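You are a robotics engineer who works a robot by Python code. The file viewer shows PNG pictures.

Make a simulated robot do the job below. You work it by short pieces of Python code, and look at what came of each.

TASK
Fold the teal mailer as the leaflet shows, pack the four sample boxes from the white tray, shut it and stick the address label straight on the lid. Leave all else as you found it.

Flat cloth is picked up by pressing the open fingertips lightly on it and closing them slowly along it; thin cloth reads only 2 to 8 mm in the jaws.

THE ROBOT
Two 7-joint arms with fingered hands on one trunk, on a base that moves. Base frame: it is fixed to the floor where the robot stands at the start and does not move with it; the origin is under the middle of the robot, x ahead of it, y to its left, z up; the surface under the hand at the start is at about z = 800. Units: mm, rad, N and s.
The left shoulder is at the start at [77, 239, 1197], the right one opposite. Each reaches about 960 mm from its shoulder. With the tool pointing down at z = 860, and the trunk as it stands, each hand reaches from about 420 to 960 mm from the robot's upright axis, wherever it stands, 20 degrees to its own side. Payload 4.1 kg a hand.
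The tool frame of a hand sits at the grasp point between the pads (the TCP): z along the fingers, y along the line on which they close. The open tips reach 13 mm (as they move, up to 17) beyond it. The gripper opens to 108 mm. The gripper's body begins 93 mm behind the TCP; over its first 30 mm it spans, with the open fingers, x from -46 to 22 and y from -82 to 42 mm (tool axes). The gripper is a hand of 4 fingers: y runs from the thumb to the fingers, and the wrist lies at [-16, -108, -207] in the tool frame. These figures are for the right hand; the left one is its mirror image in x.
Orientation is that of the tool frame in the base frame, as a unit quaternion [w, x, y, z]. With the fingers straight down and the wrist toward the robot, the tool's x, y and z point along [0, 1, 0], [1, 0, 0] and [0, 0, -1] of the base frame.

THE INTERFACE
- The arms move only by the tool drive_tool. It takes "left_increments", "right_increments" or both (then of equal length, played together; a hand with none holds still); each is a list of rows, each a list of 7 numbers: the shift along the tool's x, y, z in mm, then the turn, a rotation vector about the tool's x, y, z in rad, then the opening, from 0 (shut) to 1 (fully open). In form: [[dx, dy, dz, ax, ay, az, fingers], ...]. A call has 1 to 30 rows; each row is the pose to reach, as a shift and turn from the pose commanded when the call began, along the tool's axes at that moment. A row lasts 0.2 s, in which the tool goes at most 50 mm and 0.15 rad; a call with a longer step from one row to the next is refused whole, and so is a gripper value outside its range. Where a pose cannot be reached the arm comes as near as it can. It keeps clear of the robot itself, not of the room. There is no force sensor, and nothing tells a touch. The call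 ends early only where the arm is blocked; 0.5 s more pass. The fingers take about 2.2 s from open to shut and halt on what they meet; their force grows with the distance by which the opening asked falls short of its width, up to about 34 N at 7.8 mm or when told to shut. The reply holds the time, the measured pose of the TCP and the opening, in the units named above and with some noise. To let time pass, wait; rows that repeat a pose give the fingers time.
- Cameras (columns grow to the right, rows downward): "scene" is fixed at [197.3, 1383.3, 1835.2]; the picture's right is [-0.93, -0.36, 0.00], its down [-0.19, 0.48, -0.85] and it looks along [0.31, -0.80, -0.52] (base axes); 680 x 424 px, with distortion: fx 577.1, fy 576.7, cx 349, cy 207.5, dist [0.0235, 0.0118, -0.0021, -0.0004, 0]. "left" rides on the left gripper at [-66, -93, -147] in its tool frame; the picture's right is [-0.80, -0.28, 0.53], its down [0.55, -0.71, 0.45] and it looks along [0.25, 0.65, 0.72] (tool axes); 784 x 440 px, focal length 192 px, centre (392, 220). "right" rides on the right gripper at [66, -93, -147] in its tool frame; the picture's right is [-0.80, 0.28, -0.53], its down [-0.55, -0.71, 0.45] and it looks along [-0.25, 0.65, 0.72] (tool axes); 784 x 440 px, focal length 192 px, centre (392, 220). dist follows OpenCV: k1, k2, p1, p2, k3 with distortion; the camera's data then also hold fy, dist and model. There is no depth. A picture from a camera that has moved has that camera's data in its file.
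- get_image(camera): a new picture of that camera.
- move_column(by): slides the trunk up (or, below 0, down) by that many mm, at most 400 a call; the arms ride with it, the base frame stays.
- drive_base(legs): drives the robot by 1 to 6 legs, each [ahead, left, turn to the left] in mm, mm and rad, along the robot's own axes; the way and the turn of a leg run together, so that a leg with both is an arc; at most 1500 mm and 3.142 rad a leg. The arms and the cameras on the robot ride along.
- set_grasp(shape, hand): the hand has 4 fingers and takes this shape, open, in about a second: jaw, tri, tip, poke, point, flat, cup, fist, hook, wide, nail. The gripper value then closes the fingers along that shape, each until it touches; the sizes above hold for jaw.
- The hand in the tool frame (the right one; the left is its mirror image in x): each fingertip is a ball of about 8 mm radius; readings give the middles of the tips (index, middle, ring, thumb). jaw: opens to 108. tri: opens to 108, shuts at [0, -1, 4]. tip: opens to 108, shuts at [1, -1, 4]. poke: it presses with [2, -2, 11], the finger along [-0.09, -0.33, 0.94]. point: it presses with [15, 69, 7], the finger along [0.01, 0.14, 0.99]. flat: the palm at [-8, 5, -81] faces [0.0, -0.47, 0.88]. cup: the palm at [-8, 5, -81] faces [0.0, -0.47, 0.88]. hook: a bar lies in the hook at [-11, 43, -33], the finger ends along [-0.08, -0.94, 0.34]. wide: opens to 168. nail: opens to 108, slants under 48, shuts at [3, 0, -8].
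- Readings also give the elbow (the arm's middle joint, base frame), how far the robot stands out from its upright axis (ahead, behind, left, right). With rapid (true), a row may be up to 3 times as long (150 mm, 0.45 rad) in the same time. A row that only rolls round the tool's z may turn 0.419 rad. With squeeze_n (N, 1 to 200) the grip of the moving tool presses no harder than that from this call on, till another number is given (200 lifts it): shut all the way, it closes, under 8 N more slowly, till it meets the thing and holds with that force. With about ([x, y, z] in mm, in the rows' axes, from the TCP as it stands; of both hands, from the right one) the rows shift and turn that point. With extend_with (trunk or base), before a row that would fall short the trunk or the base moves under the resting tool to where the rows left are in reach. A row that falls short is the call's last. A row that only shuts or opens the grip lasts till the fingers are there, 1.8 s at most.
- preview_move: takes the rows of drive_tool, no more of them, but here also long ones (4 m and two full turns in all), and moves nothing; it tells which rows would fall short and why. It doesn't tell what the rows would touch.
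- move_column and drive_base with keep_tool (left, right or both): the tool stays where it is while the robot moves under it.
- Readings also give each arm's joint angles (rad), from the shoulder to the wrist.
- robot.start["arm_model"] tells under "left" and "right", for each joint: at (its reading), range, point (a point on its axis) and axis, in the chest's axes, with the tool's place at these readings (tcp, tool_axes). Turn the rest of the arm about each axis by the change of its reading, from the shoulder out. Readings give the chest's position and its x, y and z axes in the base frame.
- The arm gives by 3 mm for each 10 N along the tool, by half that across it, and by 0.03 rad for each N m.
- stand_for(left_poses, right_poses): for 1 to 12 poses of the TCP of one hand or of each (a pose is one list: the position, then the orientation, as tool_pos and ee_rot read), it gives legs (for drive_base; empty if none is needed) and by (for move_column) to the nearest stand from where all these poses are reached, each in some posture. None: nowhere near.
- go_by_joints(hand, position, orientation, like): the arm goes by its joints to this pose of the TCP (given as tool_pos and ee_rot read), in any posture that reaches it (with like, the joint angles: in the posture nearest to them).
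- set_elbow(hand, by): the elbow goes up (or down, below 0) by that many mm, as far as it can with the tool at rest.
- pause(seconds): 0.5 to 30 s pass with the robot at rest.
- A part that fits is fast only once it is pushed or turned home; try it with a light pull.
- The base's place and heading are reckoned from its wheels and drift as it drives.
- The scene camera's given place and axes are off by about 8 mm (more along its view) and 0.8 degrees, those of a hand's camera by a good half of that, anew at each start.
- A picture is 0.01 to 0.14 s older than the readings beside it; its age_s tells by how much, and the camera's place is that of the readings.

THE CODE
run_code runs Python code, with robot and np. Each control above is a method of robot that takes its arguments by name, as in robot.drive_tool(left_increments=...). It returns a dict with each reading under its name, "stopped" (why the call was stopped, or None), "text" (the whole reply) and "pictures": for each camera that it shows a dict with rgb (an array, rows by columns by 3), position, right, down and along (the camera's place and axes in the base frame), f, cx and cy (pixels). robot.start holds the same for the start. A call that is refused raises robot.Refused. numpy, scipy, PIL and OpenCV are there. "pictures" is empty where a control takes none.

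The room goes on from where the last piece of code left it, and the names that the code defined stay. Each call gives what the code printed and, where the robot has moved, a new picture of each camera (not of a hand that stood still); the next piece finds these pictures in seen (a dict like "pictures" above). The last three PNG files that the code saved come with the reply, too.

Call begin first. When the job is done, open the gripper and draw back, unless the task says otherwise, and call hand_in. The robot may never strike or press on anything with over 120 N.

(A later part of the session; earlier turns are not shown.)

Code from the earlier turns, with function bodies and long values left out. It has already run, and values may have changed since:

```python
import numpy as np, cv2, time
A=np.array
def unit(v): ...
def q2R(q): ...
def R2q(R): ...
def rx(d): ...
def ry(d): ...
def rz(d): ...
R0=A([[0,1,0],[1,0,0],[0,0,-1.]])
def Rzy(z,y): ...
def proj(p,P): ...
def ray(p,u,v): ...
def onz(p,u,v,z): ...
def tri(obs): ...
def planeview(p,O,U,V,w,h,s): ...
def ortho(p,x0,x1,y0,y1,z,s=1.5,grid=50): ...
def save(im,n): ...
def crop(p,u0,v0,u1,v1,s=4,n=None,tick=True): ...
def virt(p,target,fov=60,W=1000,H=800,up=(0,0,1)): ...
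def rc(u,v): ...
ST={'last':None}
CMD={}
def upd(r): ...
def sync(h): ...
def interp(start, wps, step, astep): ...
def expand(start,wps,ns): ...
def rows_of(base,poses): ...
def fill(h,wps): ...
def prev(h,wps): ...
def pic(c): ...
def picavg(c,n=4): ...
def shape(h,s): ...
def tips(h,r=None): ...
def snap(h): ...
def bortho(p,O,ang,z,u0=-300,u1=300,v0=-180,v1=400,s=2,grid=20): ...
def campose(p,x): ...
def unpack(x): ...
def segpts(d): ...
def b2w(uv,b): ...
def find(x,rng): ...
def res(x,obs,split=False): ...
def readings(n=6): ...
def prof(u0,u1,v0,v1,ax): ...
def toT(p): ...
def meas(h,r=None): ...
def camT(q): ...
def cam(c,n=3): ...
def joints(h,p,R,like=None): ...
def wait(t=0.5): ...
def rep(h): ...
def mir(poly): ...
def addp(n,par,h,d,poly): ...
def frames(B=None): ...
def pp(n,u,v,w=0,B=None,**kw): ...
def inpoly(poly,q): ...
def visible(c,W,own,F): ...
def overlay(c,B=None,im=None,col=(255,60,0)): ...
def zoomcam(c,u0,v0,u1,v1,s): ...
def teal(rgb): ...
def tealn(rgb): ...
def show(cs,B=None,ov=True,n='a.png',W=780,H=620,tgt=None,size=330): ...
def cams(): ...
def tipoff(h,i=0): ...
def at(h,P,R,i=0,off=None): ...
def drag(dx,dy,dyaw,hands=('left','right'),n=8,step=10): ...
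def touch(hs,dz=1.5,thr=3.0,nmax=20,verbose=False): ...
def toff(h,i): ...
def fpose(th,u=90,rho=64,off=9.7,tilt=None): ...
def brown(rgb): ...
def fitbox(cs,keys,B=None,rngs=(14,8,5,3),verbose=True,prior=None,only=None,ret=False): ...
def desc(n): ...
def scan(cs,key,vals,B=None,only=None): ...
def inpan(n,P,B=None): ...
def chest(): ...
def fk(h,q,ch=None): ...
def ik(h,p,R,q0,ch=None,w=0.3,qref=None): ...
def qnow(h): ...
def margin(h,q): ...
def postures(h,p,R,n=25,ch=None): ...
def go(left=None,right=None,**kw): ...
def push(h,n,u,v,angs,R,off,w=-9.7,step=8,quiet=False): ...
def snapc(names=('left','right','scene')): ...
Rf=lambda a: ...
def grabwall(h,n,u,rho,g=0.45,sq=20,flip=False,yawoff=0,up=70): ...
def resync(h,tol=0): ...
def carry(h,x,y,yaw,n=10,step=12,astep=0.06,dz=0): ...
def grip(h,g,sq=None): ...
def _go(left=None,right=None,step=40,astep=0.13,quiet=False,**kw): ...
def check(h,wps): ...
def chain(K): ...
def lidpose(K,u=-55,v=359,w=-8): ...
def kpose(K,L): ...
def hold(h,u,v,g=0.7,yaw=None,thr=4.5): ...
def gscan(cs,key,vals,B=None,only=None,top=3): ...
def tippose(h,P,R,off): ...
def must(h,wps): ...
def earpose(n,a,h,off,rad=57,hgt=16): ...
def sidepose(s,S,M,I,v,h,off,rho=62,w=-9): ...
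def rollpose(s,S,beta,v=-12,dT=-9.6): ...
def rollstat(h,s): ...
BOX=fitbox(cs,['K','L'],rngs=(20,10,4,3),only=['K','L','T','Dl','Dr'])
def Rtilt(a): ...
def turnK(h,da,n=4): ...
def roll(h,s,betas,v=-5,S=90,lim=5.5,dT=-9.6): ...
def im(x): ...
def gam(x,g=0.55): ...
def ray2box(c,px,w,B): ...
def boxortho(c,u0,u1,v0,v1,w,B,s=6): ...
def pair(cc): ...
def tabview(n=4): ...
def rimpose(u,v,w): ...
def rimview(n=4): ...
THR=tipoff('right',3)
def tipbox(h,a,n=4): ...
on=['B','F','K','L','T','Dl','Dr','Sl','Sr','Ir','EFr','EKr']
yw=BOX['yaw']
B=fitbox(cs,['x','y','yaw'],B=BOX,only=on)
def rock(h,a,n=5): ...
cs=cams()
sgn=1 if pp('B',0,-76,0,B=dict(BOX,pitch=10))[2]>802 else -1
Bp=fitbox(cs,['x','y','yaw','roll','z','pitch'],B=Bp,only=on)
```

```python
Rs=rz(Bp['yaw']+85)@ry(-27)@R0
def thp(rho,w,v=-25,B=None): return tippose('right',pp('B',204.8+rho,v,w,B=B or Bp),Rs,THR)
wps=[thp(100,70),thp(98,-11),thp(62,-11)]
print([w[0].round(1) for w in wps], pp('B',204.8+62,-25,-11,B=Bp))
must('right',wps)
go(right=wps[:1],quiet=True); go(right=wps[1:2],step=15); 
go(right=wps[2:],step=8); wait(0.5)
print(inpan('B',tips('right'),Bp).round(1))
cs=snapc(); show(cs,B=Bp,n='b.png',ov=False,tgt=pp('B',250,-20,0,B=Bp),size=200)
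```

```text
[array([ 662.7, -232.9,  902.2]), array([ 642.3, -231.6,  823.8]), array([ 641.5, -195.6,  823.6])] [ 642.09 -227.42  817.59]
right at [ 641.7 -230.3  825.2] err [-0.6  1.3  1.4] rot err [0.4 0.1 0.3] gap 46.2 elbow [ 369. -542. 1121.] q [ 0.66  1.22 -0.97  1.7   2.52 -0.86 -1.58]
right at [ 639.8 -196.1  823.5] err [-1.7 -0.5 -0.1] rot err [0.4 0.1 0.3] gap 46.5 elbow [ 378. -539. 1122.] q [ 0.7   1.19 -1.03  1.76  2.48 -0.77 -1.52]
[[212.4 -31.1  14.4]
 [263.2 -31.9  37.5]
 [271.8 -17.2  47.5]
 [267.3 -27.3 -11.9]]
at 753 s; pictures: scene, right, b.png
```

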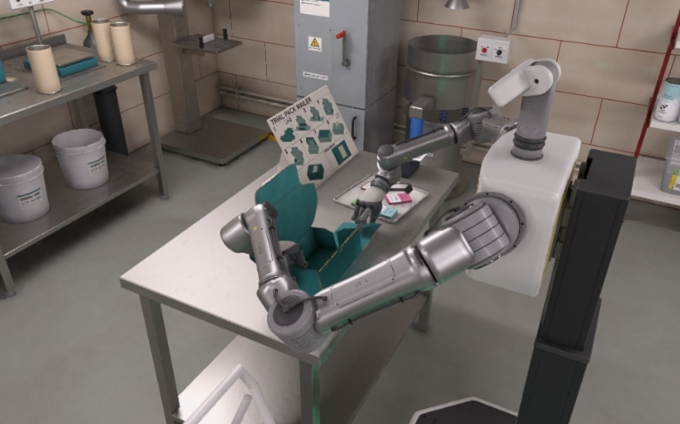

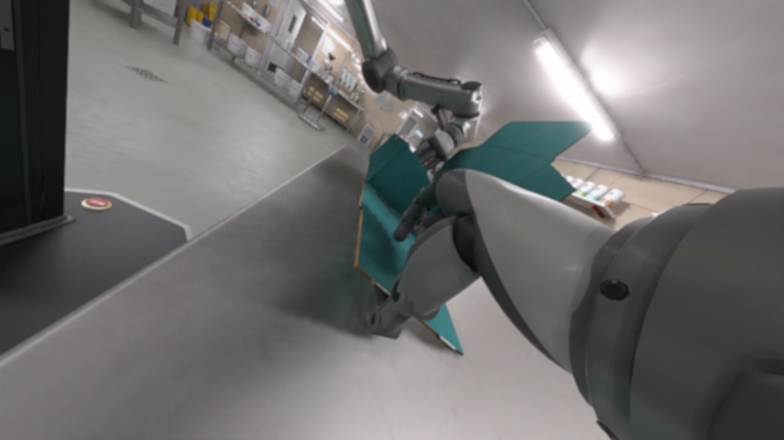

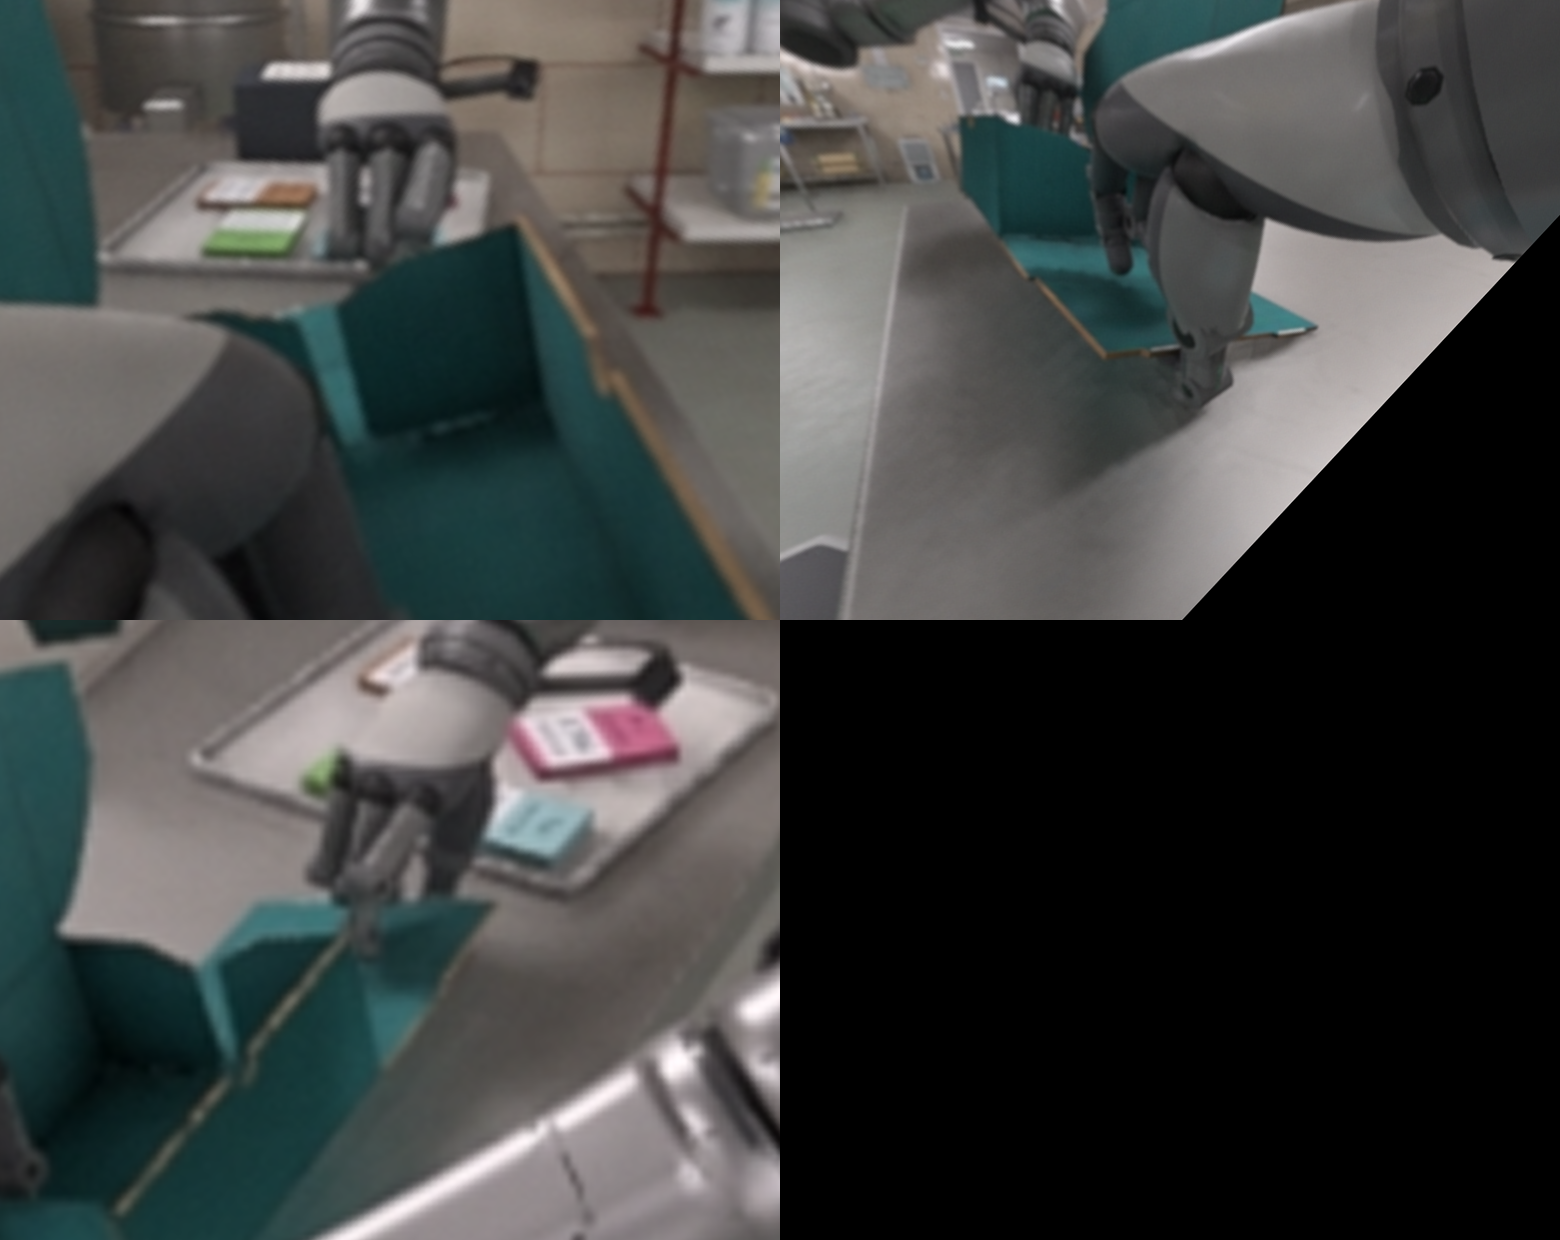

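```python
rock('left',-18)
grip('left',0.4)
p,R,g=CMD['left']; go(left=[(p+[0,0,75],R)],step=20,quiet=True)
cs=snapc(); B=fitbox(cs,['x','y','yaw','roll','z'],B=dict(BOX,roll=-3,z=808),only=['B','F','K','L','T','Dl','Dr','Sl','EFr','EKr'])
for k in ['x','y','yaw']: BOX[k]=B[k]
hold('left',-45,-8,g=0.7)
cs=cams(); B=fitbox(cs,['x','y','yaw','Sr','K','L','F'],B=dict(BOX,Sr=8,Mr=2,Ir=2))
show(cs,B=B,n='b.png'); print(inpan('Ir',tips('right'),B).round(1))
```

```text
left at [654.5 156.5 843.8] err [-0.9  1.6  0.1] rot err [-0.1 -0.1  0.2] gap 6.8 elbow [ 426.  494. 1024.] q [ 0.68  0.8  -0.74  1.95  1.49 -1.28 -0.71]
left gap 41.5 [[-8.5, 29.9, 4.0], [8.6, 29.1, 3.6], [27.3, 29.5, 0.4], [1.9, -29.6, 2.6]]
fit n 725 good 584 med 0.52 x=658.6(0.1) y=41.7(0.2) yaw=1.5(0.1) roll=-0.5(0.1) z=802.9(0.1)
left touch: cmd [649.4  86.4 809.8] meas [649.3  84.6 815.4] tips z [811.5 811.4 814.4 812. ]
fit n 1086 good 748 med 0.65 x=661.2(0.2) y=43.0(0.1) yaw=1.7(0.1) Sr=6.7(0.1) K=88.7(0.4) L=3.9(0.5) F=86.1(0.1)
[[220.2 -25.5  30. ]
 [274.3 -20.9  42.9]
 [284.   -4.2  47.1]
 [268.4 -29.5  -6.4]]
at 766 s; pictures: scene, left, b.png
```

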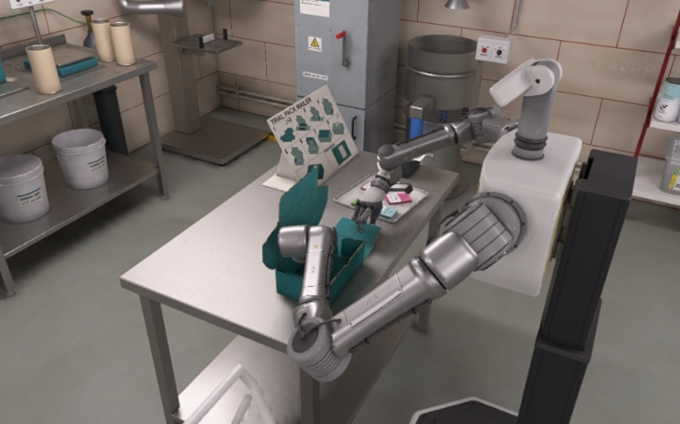

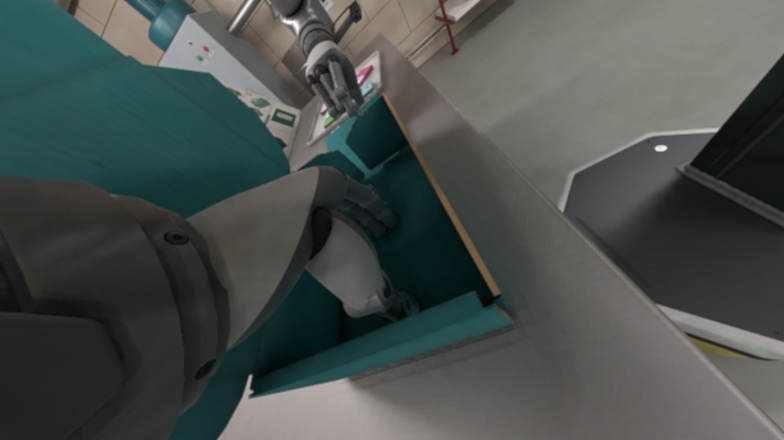

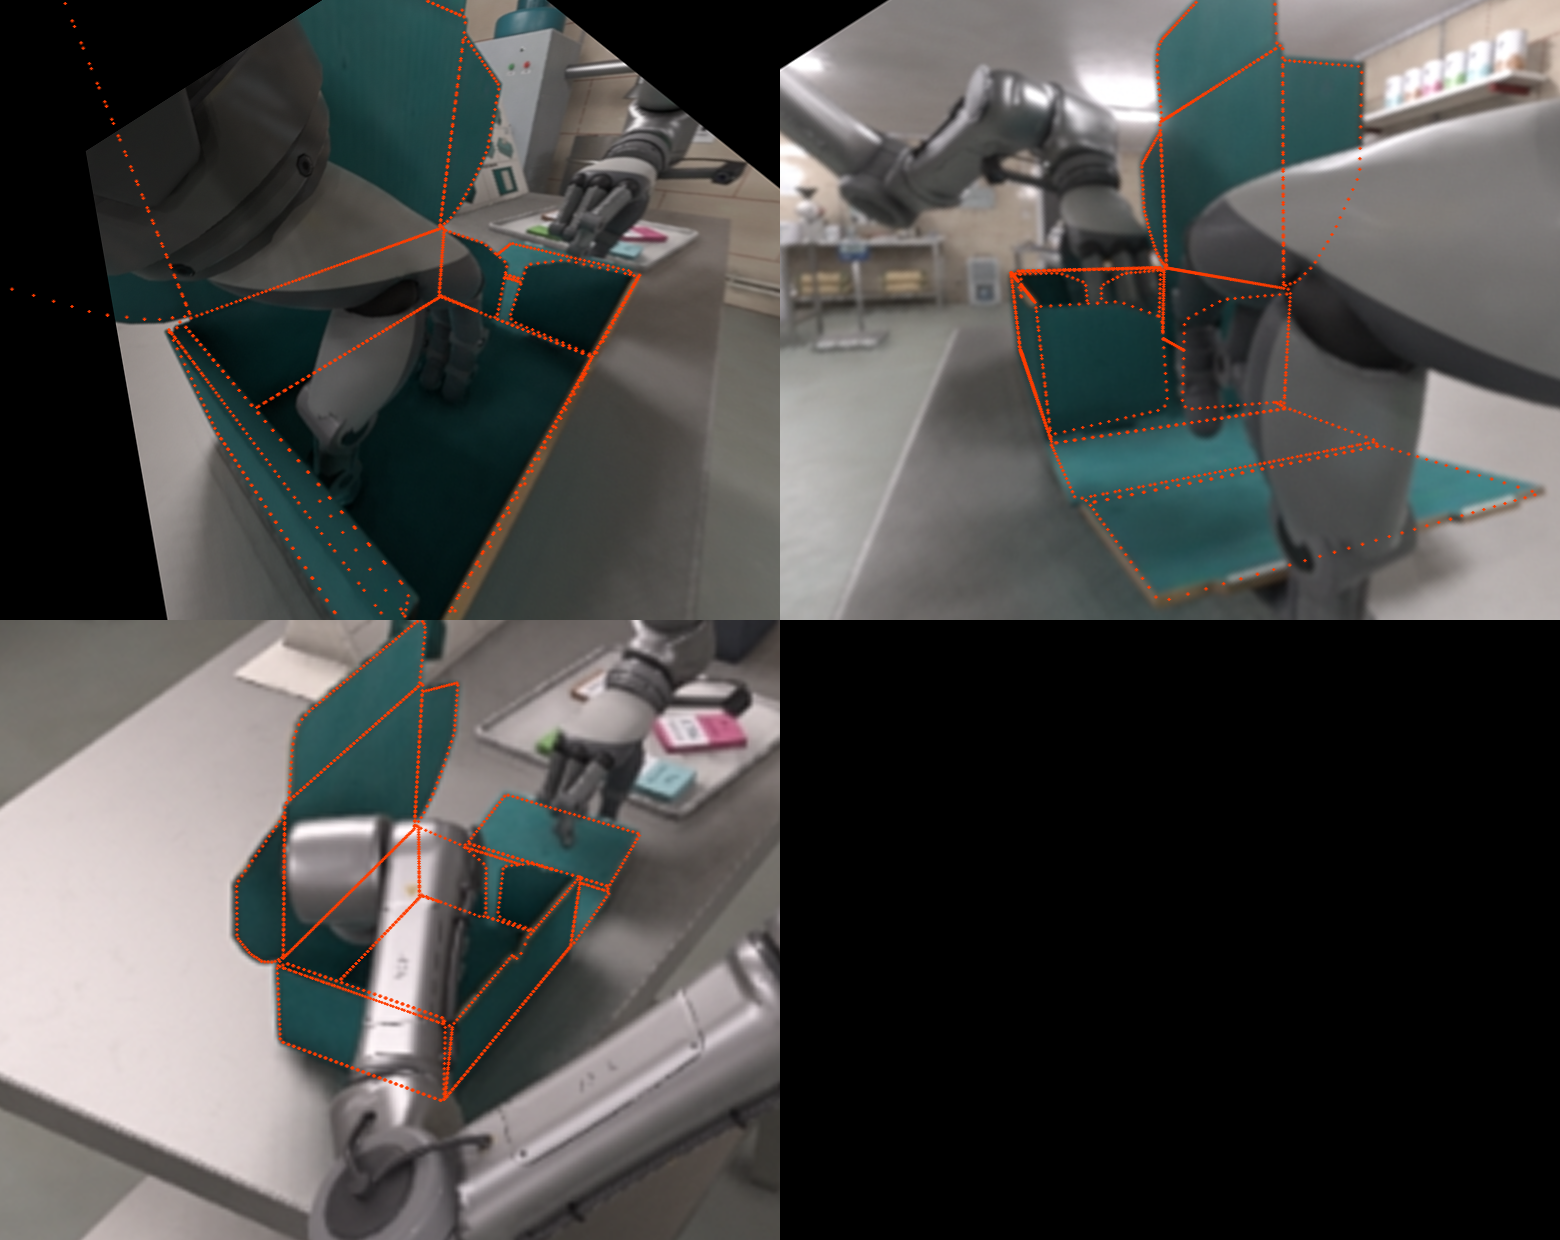

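```python
for k in ['x','y','yaw']: BOX[k]=B[k]
wps=[sidepose('r',S,min(7,S/4),min(7,S/4),np.interp(S,[10,50],[-27,-12]),'right',THR) for S in range(12,61,6)]
must('right',wps)
go(right=wps,step=10,astep=0.06); wait(0.5)
cs=cams(); B=dict(BOX,Sr=60,Mr=7,Ir=7)
B=fitbox(cs,['x','y','yaw','Sr','Ir','K','L'],B=B)
show(cs,B=B,n='b.png'); print(inpan('Ir',tips('right'),B).round(1))
```

```text
right at [ 652.8 -112.3  927.8] err [-1.   0.3 -1.4] rot err [ 0.  -0.2  0.2] gap 45.9 elbow [ 452. -504. 1230.] q [ 1.22  1.2  -1.4   2.09  1.94 -0.57 -0.67]
fit n 1141 good 800 med 0.67 x=662.8(0.1) y=43.4(0.1) yaw=1.7(0.1) Sr=57.2(0.2) Ir=16.4(0.4) K=89.0(0.3) L=3.6(0.5)
[[264.8 -11.8  47.9]
 [307.7  -6.3  12.5]
 [316.5  10.6   7.4]
 [265.6 -16.  -12.7]]
at 771 s; pictures: scene, right, left, b.png
```

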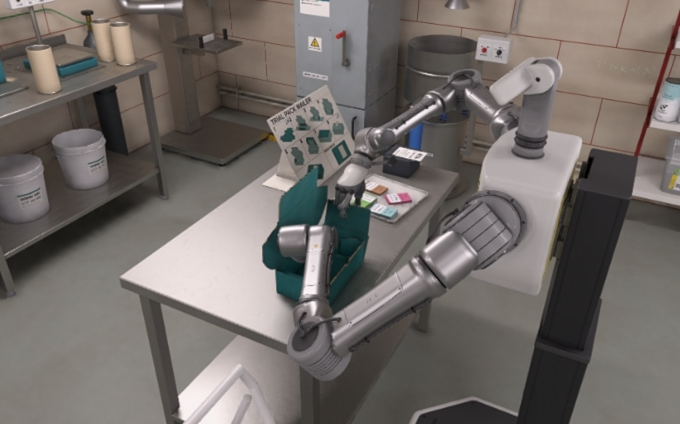

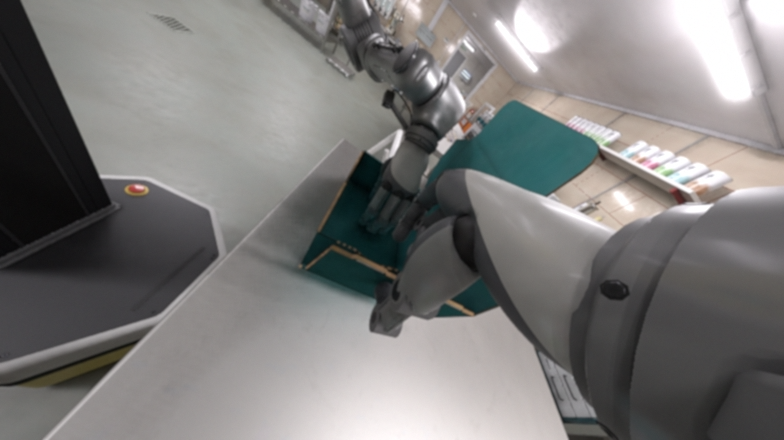

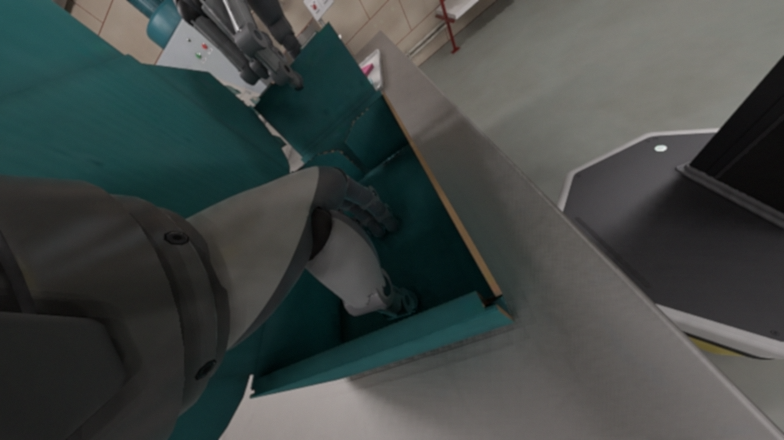

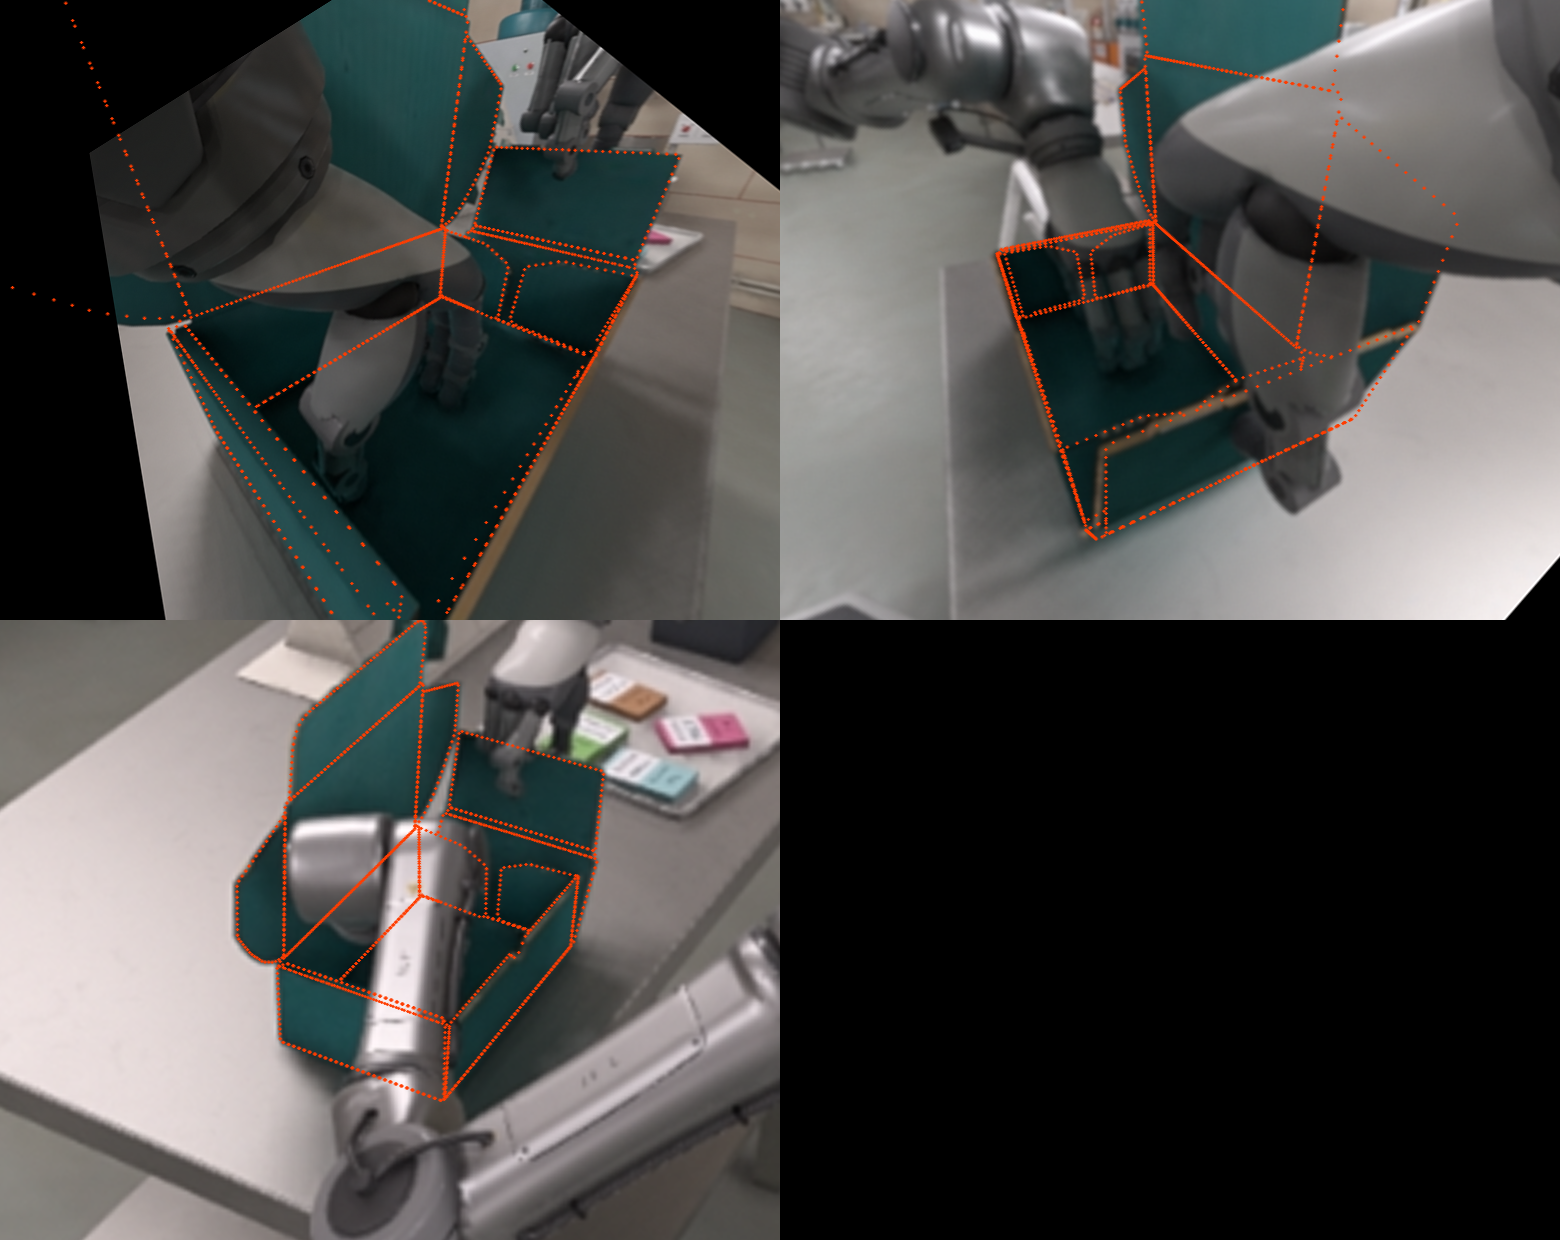

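```python
for k in ['x','y','yaw']: BOX[k]=B[k]
seq=[(66,9),(72,9),(78,9),(84,10),(90,11),(90,16),(90,21)]
wps=[sidepose('r',S,m,m,-12,'right',THR) for S,m in seq]
must('right',wps)
for w,s_ in zip(wps,seq):
    go(right=[w],step=8,astep=0.06,quiet=True); e=meas('right')[0]-CMD['right'][0]; print(s_,e.round(1),A(ST['last']['right_joints']).round(2) if 'right_joints' in ST['last'] else '')
    if np.linalg.norm(e)>6: break
wait(0.5)
cs=cams(); B=dict(BOX,Sr=88,Mr=21,Ir=21)
B=fitbox(cs,['x','y','yaw','Sr','Ir','K','L'],B=B)
show(cs,B=B,n='b.png'); print(inpan('Ir',tips('right'),B).round(1))
```

```text
(66, 9) [ 0.1  0.1 -1. ] 
(72, 9) [-0.5  0.2  0.4] 
(78, 9) [-2.3  1.1  0.8] 
(84, 10) [-0.1  0.4 -0.2] 
(90, 11) [0.6 0.8 0.2] 
(90, 16) [0.  0.4 1.8] 
(90, 21) [-1.4  0.1  0.1] 
fit n 1023 good 664 med 0.76 x=661.2(0.1) y=42.8(0.1) yaw=1.6(0.1) Sr=91.0(0.3) Ir=24.9(0.5) K=88.0(0.4) L=4.5(0.6)
[[310.8  -9.1  25.2]
 [312.   -2.8 -30.3]
 [313.8  14.2 -40.2]
 [266.5 -13.5 -14.3]]
at 778 s; pictures: scene, right, b.png
```

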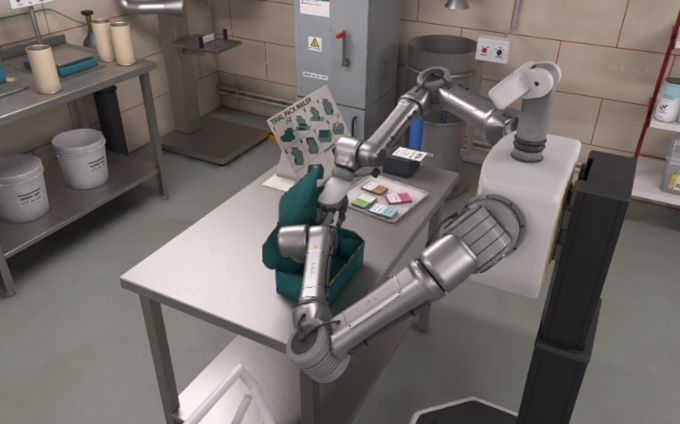

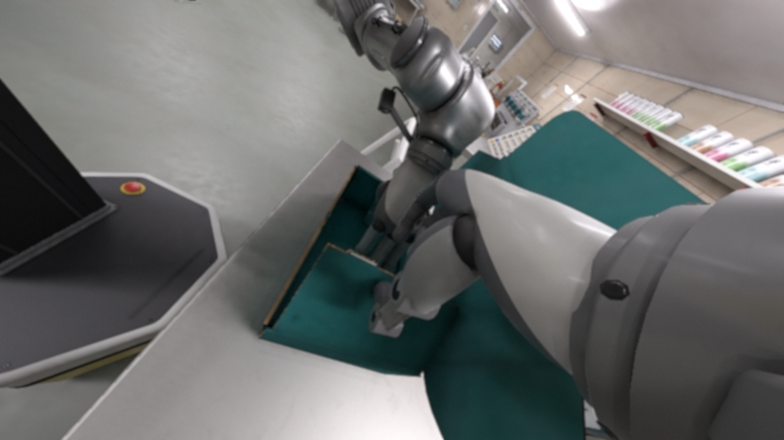

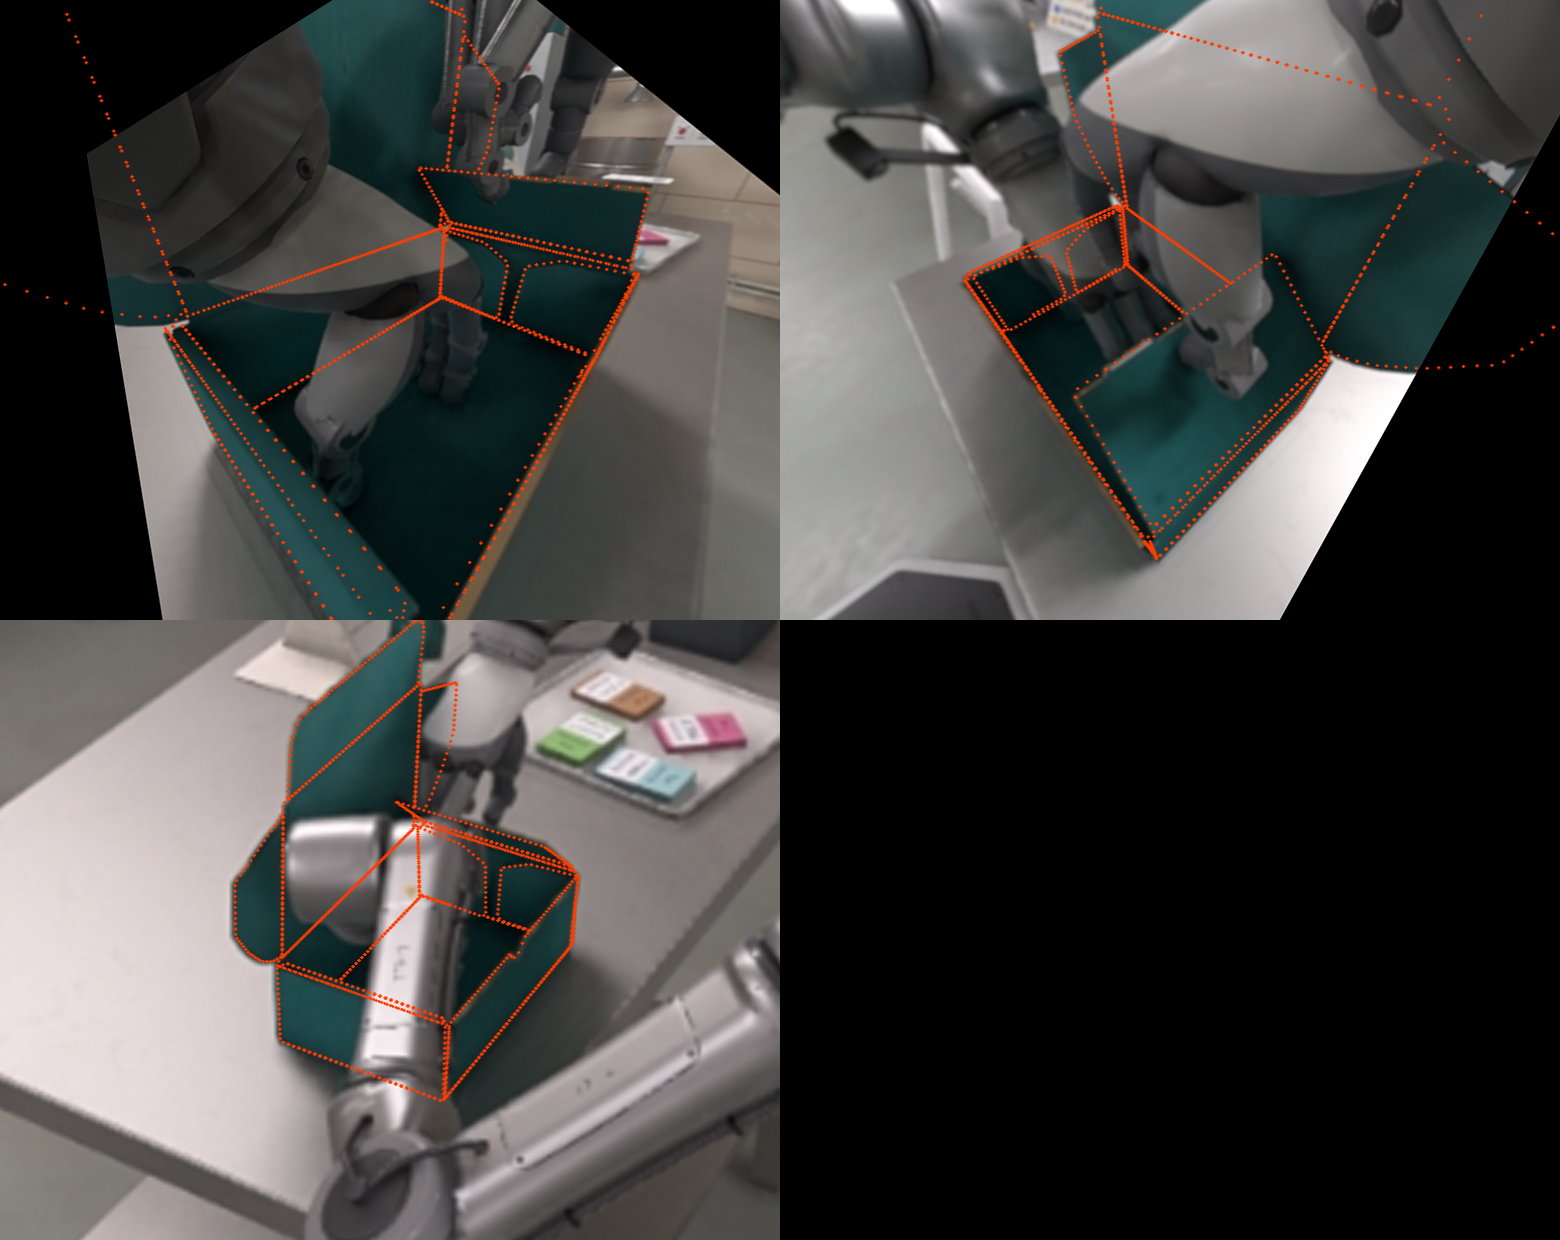

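```python
wps=[sidepose('r',S,m,m,-12,'right',THR) for S,m in [(90,12),(80,9),(70,8),(60,7),(50,5)]]
go(right=wps,step=12,astep=0.08,quiet=True)
p,R,g=CMD['right']; go(right=[(p+[0,0,60],R),(pp('B',260,-12,200),rz(BOX['yaw']+90)@ry(-32)@R0)],step=25)
shape('right','jaw'); grip('right',0.67)
cs=cams(); B=dict(BOX,Sr=58,Mr=7,Ir=7)
B=gscan(cs,'Sr',range(45,80),B=B,only=['Sr'])
B=fitbox(cs,['x','y','yaw','Sr','Ir','K','L'],B=B)
show(cs,B=B,n='b.png'); print(ST['last'].keys())
```

```text
right at [ 657.8 -214.9 1000.8] err [-1.   1.9 -1. ] rot err [ 0.4 -0.1  0.1] gap 45.9 elbow [ 376. -555. 1197.] q [ 0.84  1.34 -0.86  1.77  2.67 -1.02 -1.4 ]
right jaw [[7.8, 60.1, 4.7], [-10.1, 58.5, 5.7], [-28.5, 55.6, 1.5], [-7.5, -60.1, 2.2]] None
right gap 71.7 [[9.0, 43.6, 4.3], [-10.2, 43.0, 4.3], [-27.3, 44.1, -0.7], [-4.9, -44.0, 2.7]]
Sr gscan [(45.0, 3.66), (51.0, 3.57), (60.0, 3.52)]
fit n 1110 good 697 med 0.84 x=662.6(0.1) y=42.6(0.1) yaw=1.9(0.1) Sr=44.3(0.2) Ir=38.6(0.7) K=89.9(0.5) L=2.2(0.7)
dict_keys(['stopped', 'text', 'clock', 'left_tool_pos', 'left_ee_rot', 'left_finger_gap', 'left_shape', 'left_fingertips', 'left_joint angles', 'left_elbow', 'right_tool_pos', 'right_ee_rot', 'right_finger_gap', 'right_shape', 'right_fingertips', 'right_joint angles', 'right_elbow', 'trunk travel left (down, up)', 'robot x, y, heading', 'stands out', 'chest position', 'chest axes', 'pictures'])
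at 786 s; pictures: scene, right, b.png
```

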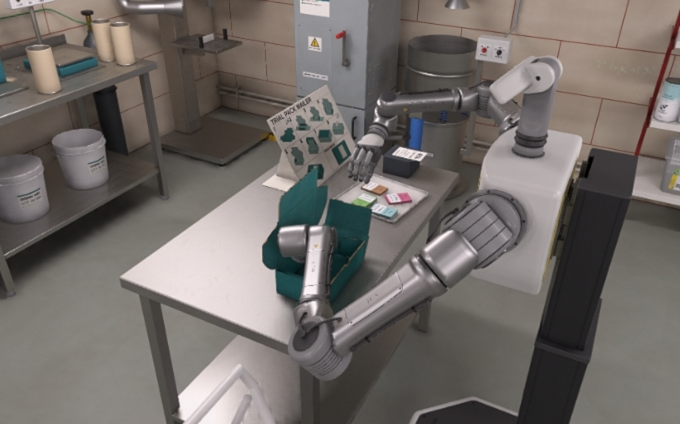

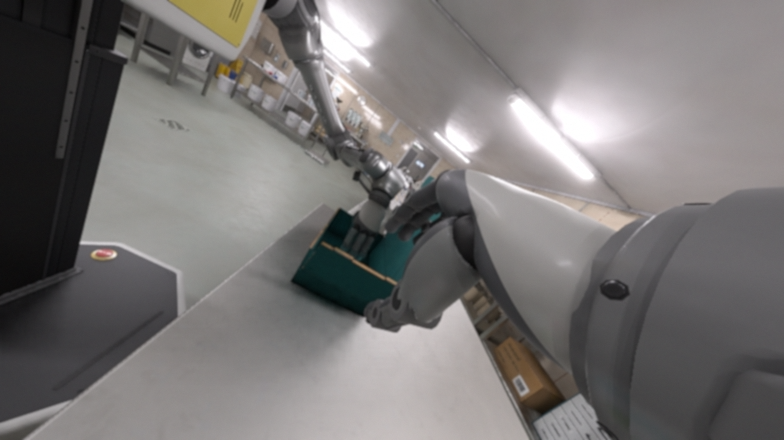

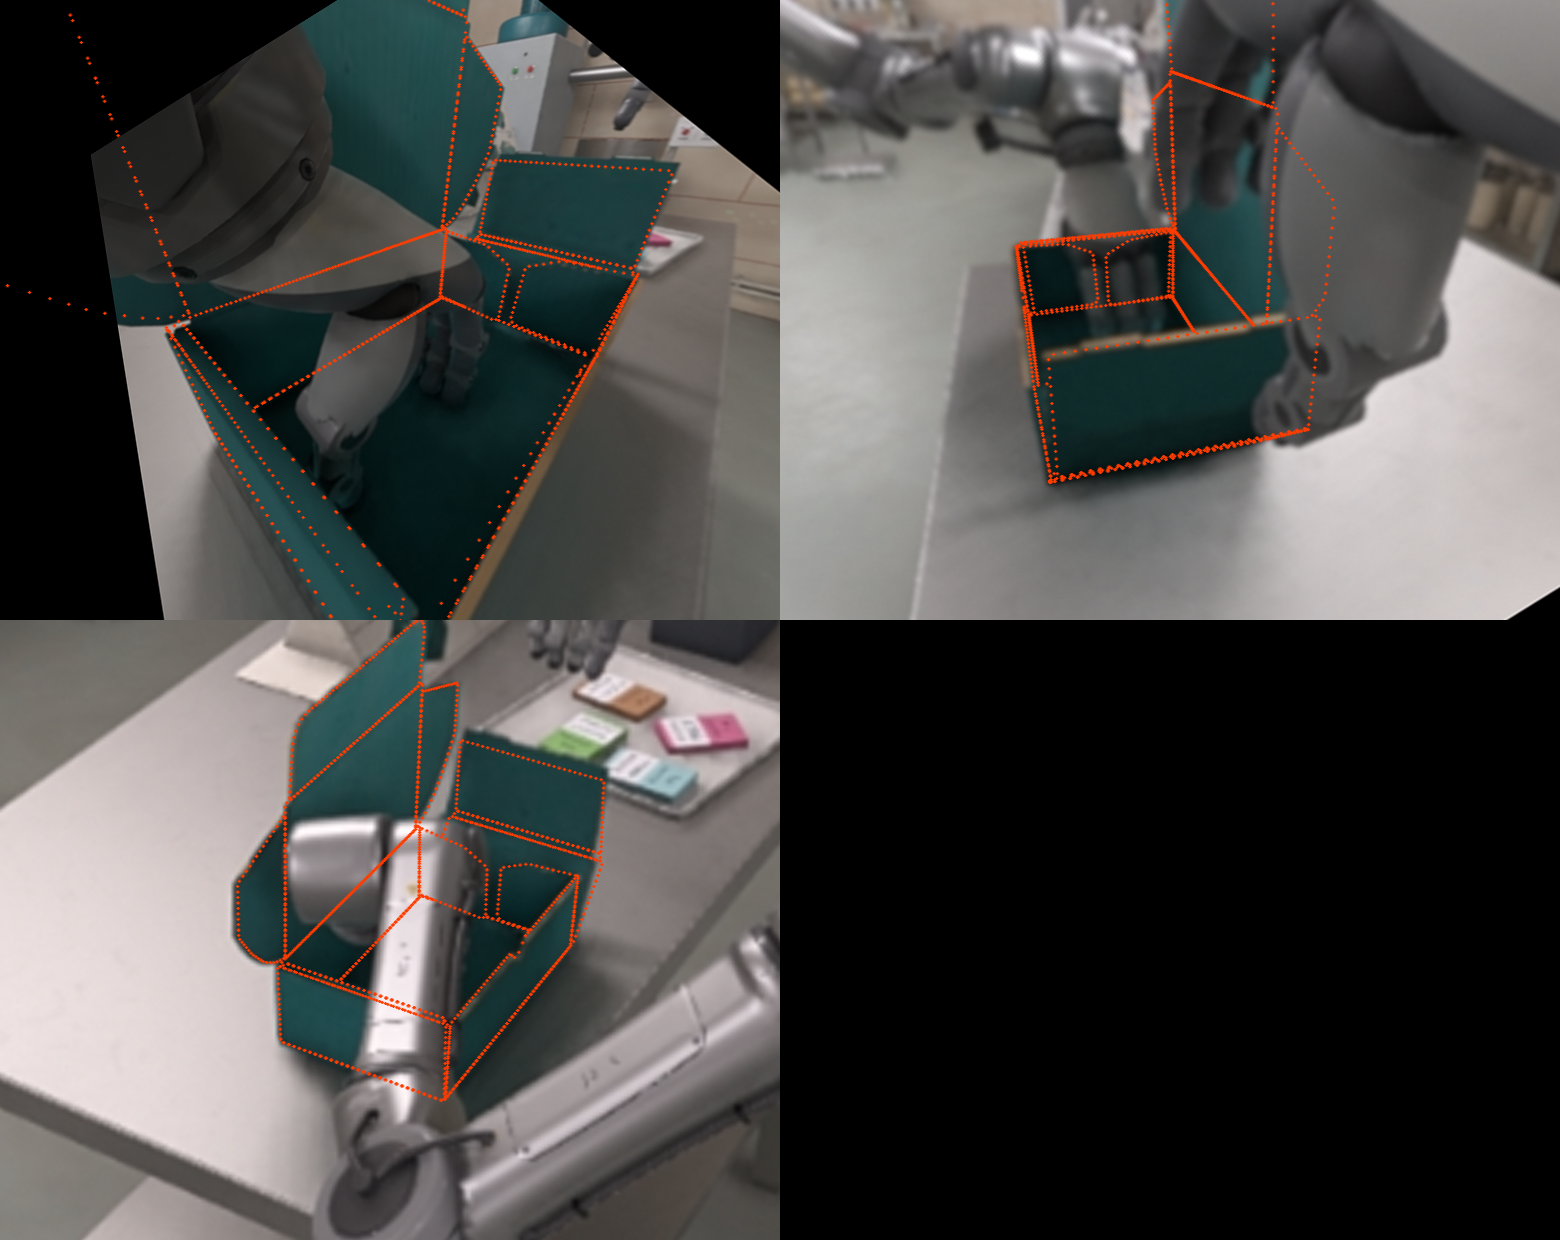

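```python
for k in ['x','y','yaw']: BOX[k]=B[k]
BOX['x']=662
V=-10
p0=rollpose('r',38,14,v=V)
seq=[(50,20),(60,24),(70,28),(80,32),(90,36),(90,48),(90,60),(90,70),(90,80),(90,90)]
wps=[rollpose('r',S,b,v=V) for S,b in seq]
must('right',[(p0[0]+[0,-15,50],p0[1]),p0]+wps+[rollpose('r',90,b,v=V) for b in range(100,181,10)])
go(right=[(p0[0]+[0,-15,50],p0[1]),p0],step=20,quiet=True)
for w,s_ in zip(wps,seq):
    go(right=[w],step=8,astep=0.06,quiet=True); e=meas('right')[0]-CMD['right'][0]; print(s_,e.round(1),ST['last']['right_joint angles'])
    if np.linalg.norm(e)>6: break
wait(0.5)
cs=cams(); B=dict(BOX,Sr=90,Mr=45,Ir=45)
B=fitbox(cs,['x','y','yaw','Sr','Ir','K','L','F'],B=B)
show(cs,B=B,n='b.png'); rollstat('right','r')
```

```text
(50, 20) [-1.2  0.6 -0.4] [0.667, 1.159, -0.785, 1.691, 2.491, -1.021, -1.456]
(60, 24) [-1.5 -1.7  1.2] [0.689, 1.155, -0.794, 1.759, 2.464, -0.962, -1.389]
(70, 28) [-1.5 -1.1 -0.8] [0.731, 1.138, -0.834, 1.81, 2.438, -0.892, -1.335]
(80, 32) [ 0.1  0.2 -0.2] [0.759, 1.103, -0.862, 1.848, 2.386, -0.831, -1.271]
(90, 36) [-1.4  0.7  1.2] [0.803, 1.073, -0.918, 1.881, 2.353, -0.761, -1.225]
(90, 48) [-1.8 -0.4  1.2] [0.803, 1.051, -0.932, 1.881, 2.328, -0.74, -1.215]
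(90, 60) [-1.6 -0.2  0.8] [0.801, 1.026, -0.946, 1.878, 2.307, -0.723, -1.21]
(90, 70) [-1.5 -1.1  0.2] [0.805, 1.009, -0.972, 1.864, 2.304, -0.703, -1.227]
(90, 80) [-2.2  1.8  2. ] [0.799, 0.988, -0.981, 1.854, 2.288, -0.698, -1.229]
(90, 90) [-0.8  1.2  0.6] [0.787, 0.969, -0.984, 1.836, 2.276, -0.698, -1.241]
fit n 972 good 701 med 0.67 x=662.5(0.2) y=42.6(0.1) yaw=1.9(0.1) Sr=96.4(0.4) Ir=37.9(0.7) K=88.0(0.4) L=5.1(0.5) F=85.4(0.2)
d,w of tips [(np.float64(66.1), np.float64(92.8)), (np.float64(66.8), np.float64(92.7)), (np.float64(64.2), np.float64(96.7)), (np.float64(-9.5), np.float64(45.8))] gap 73.7 asked 72.4
at 799 s; pictures: scene, right, b.png
```

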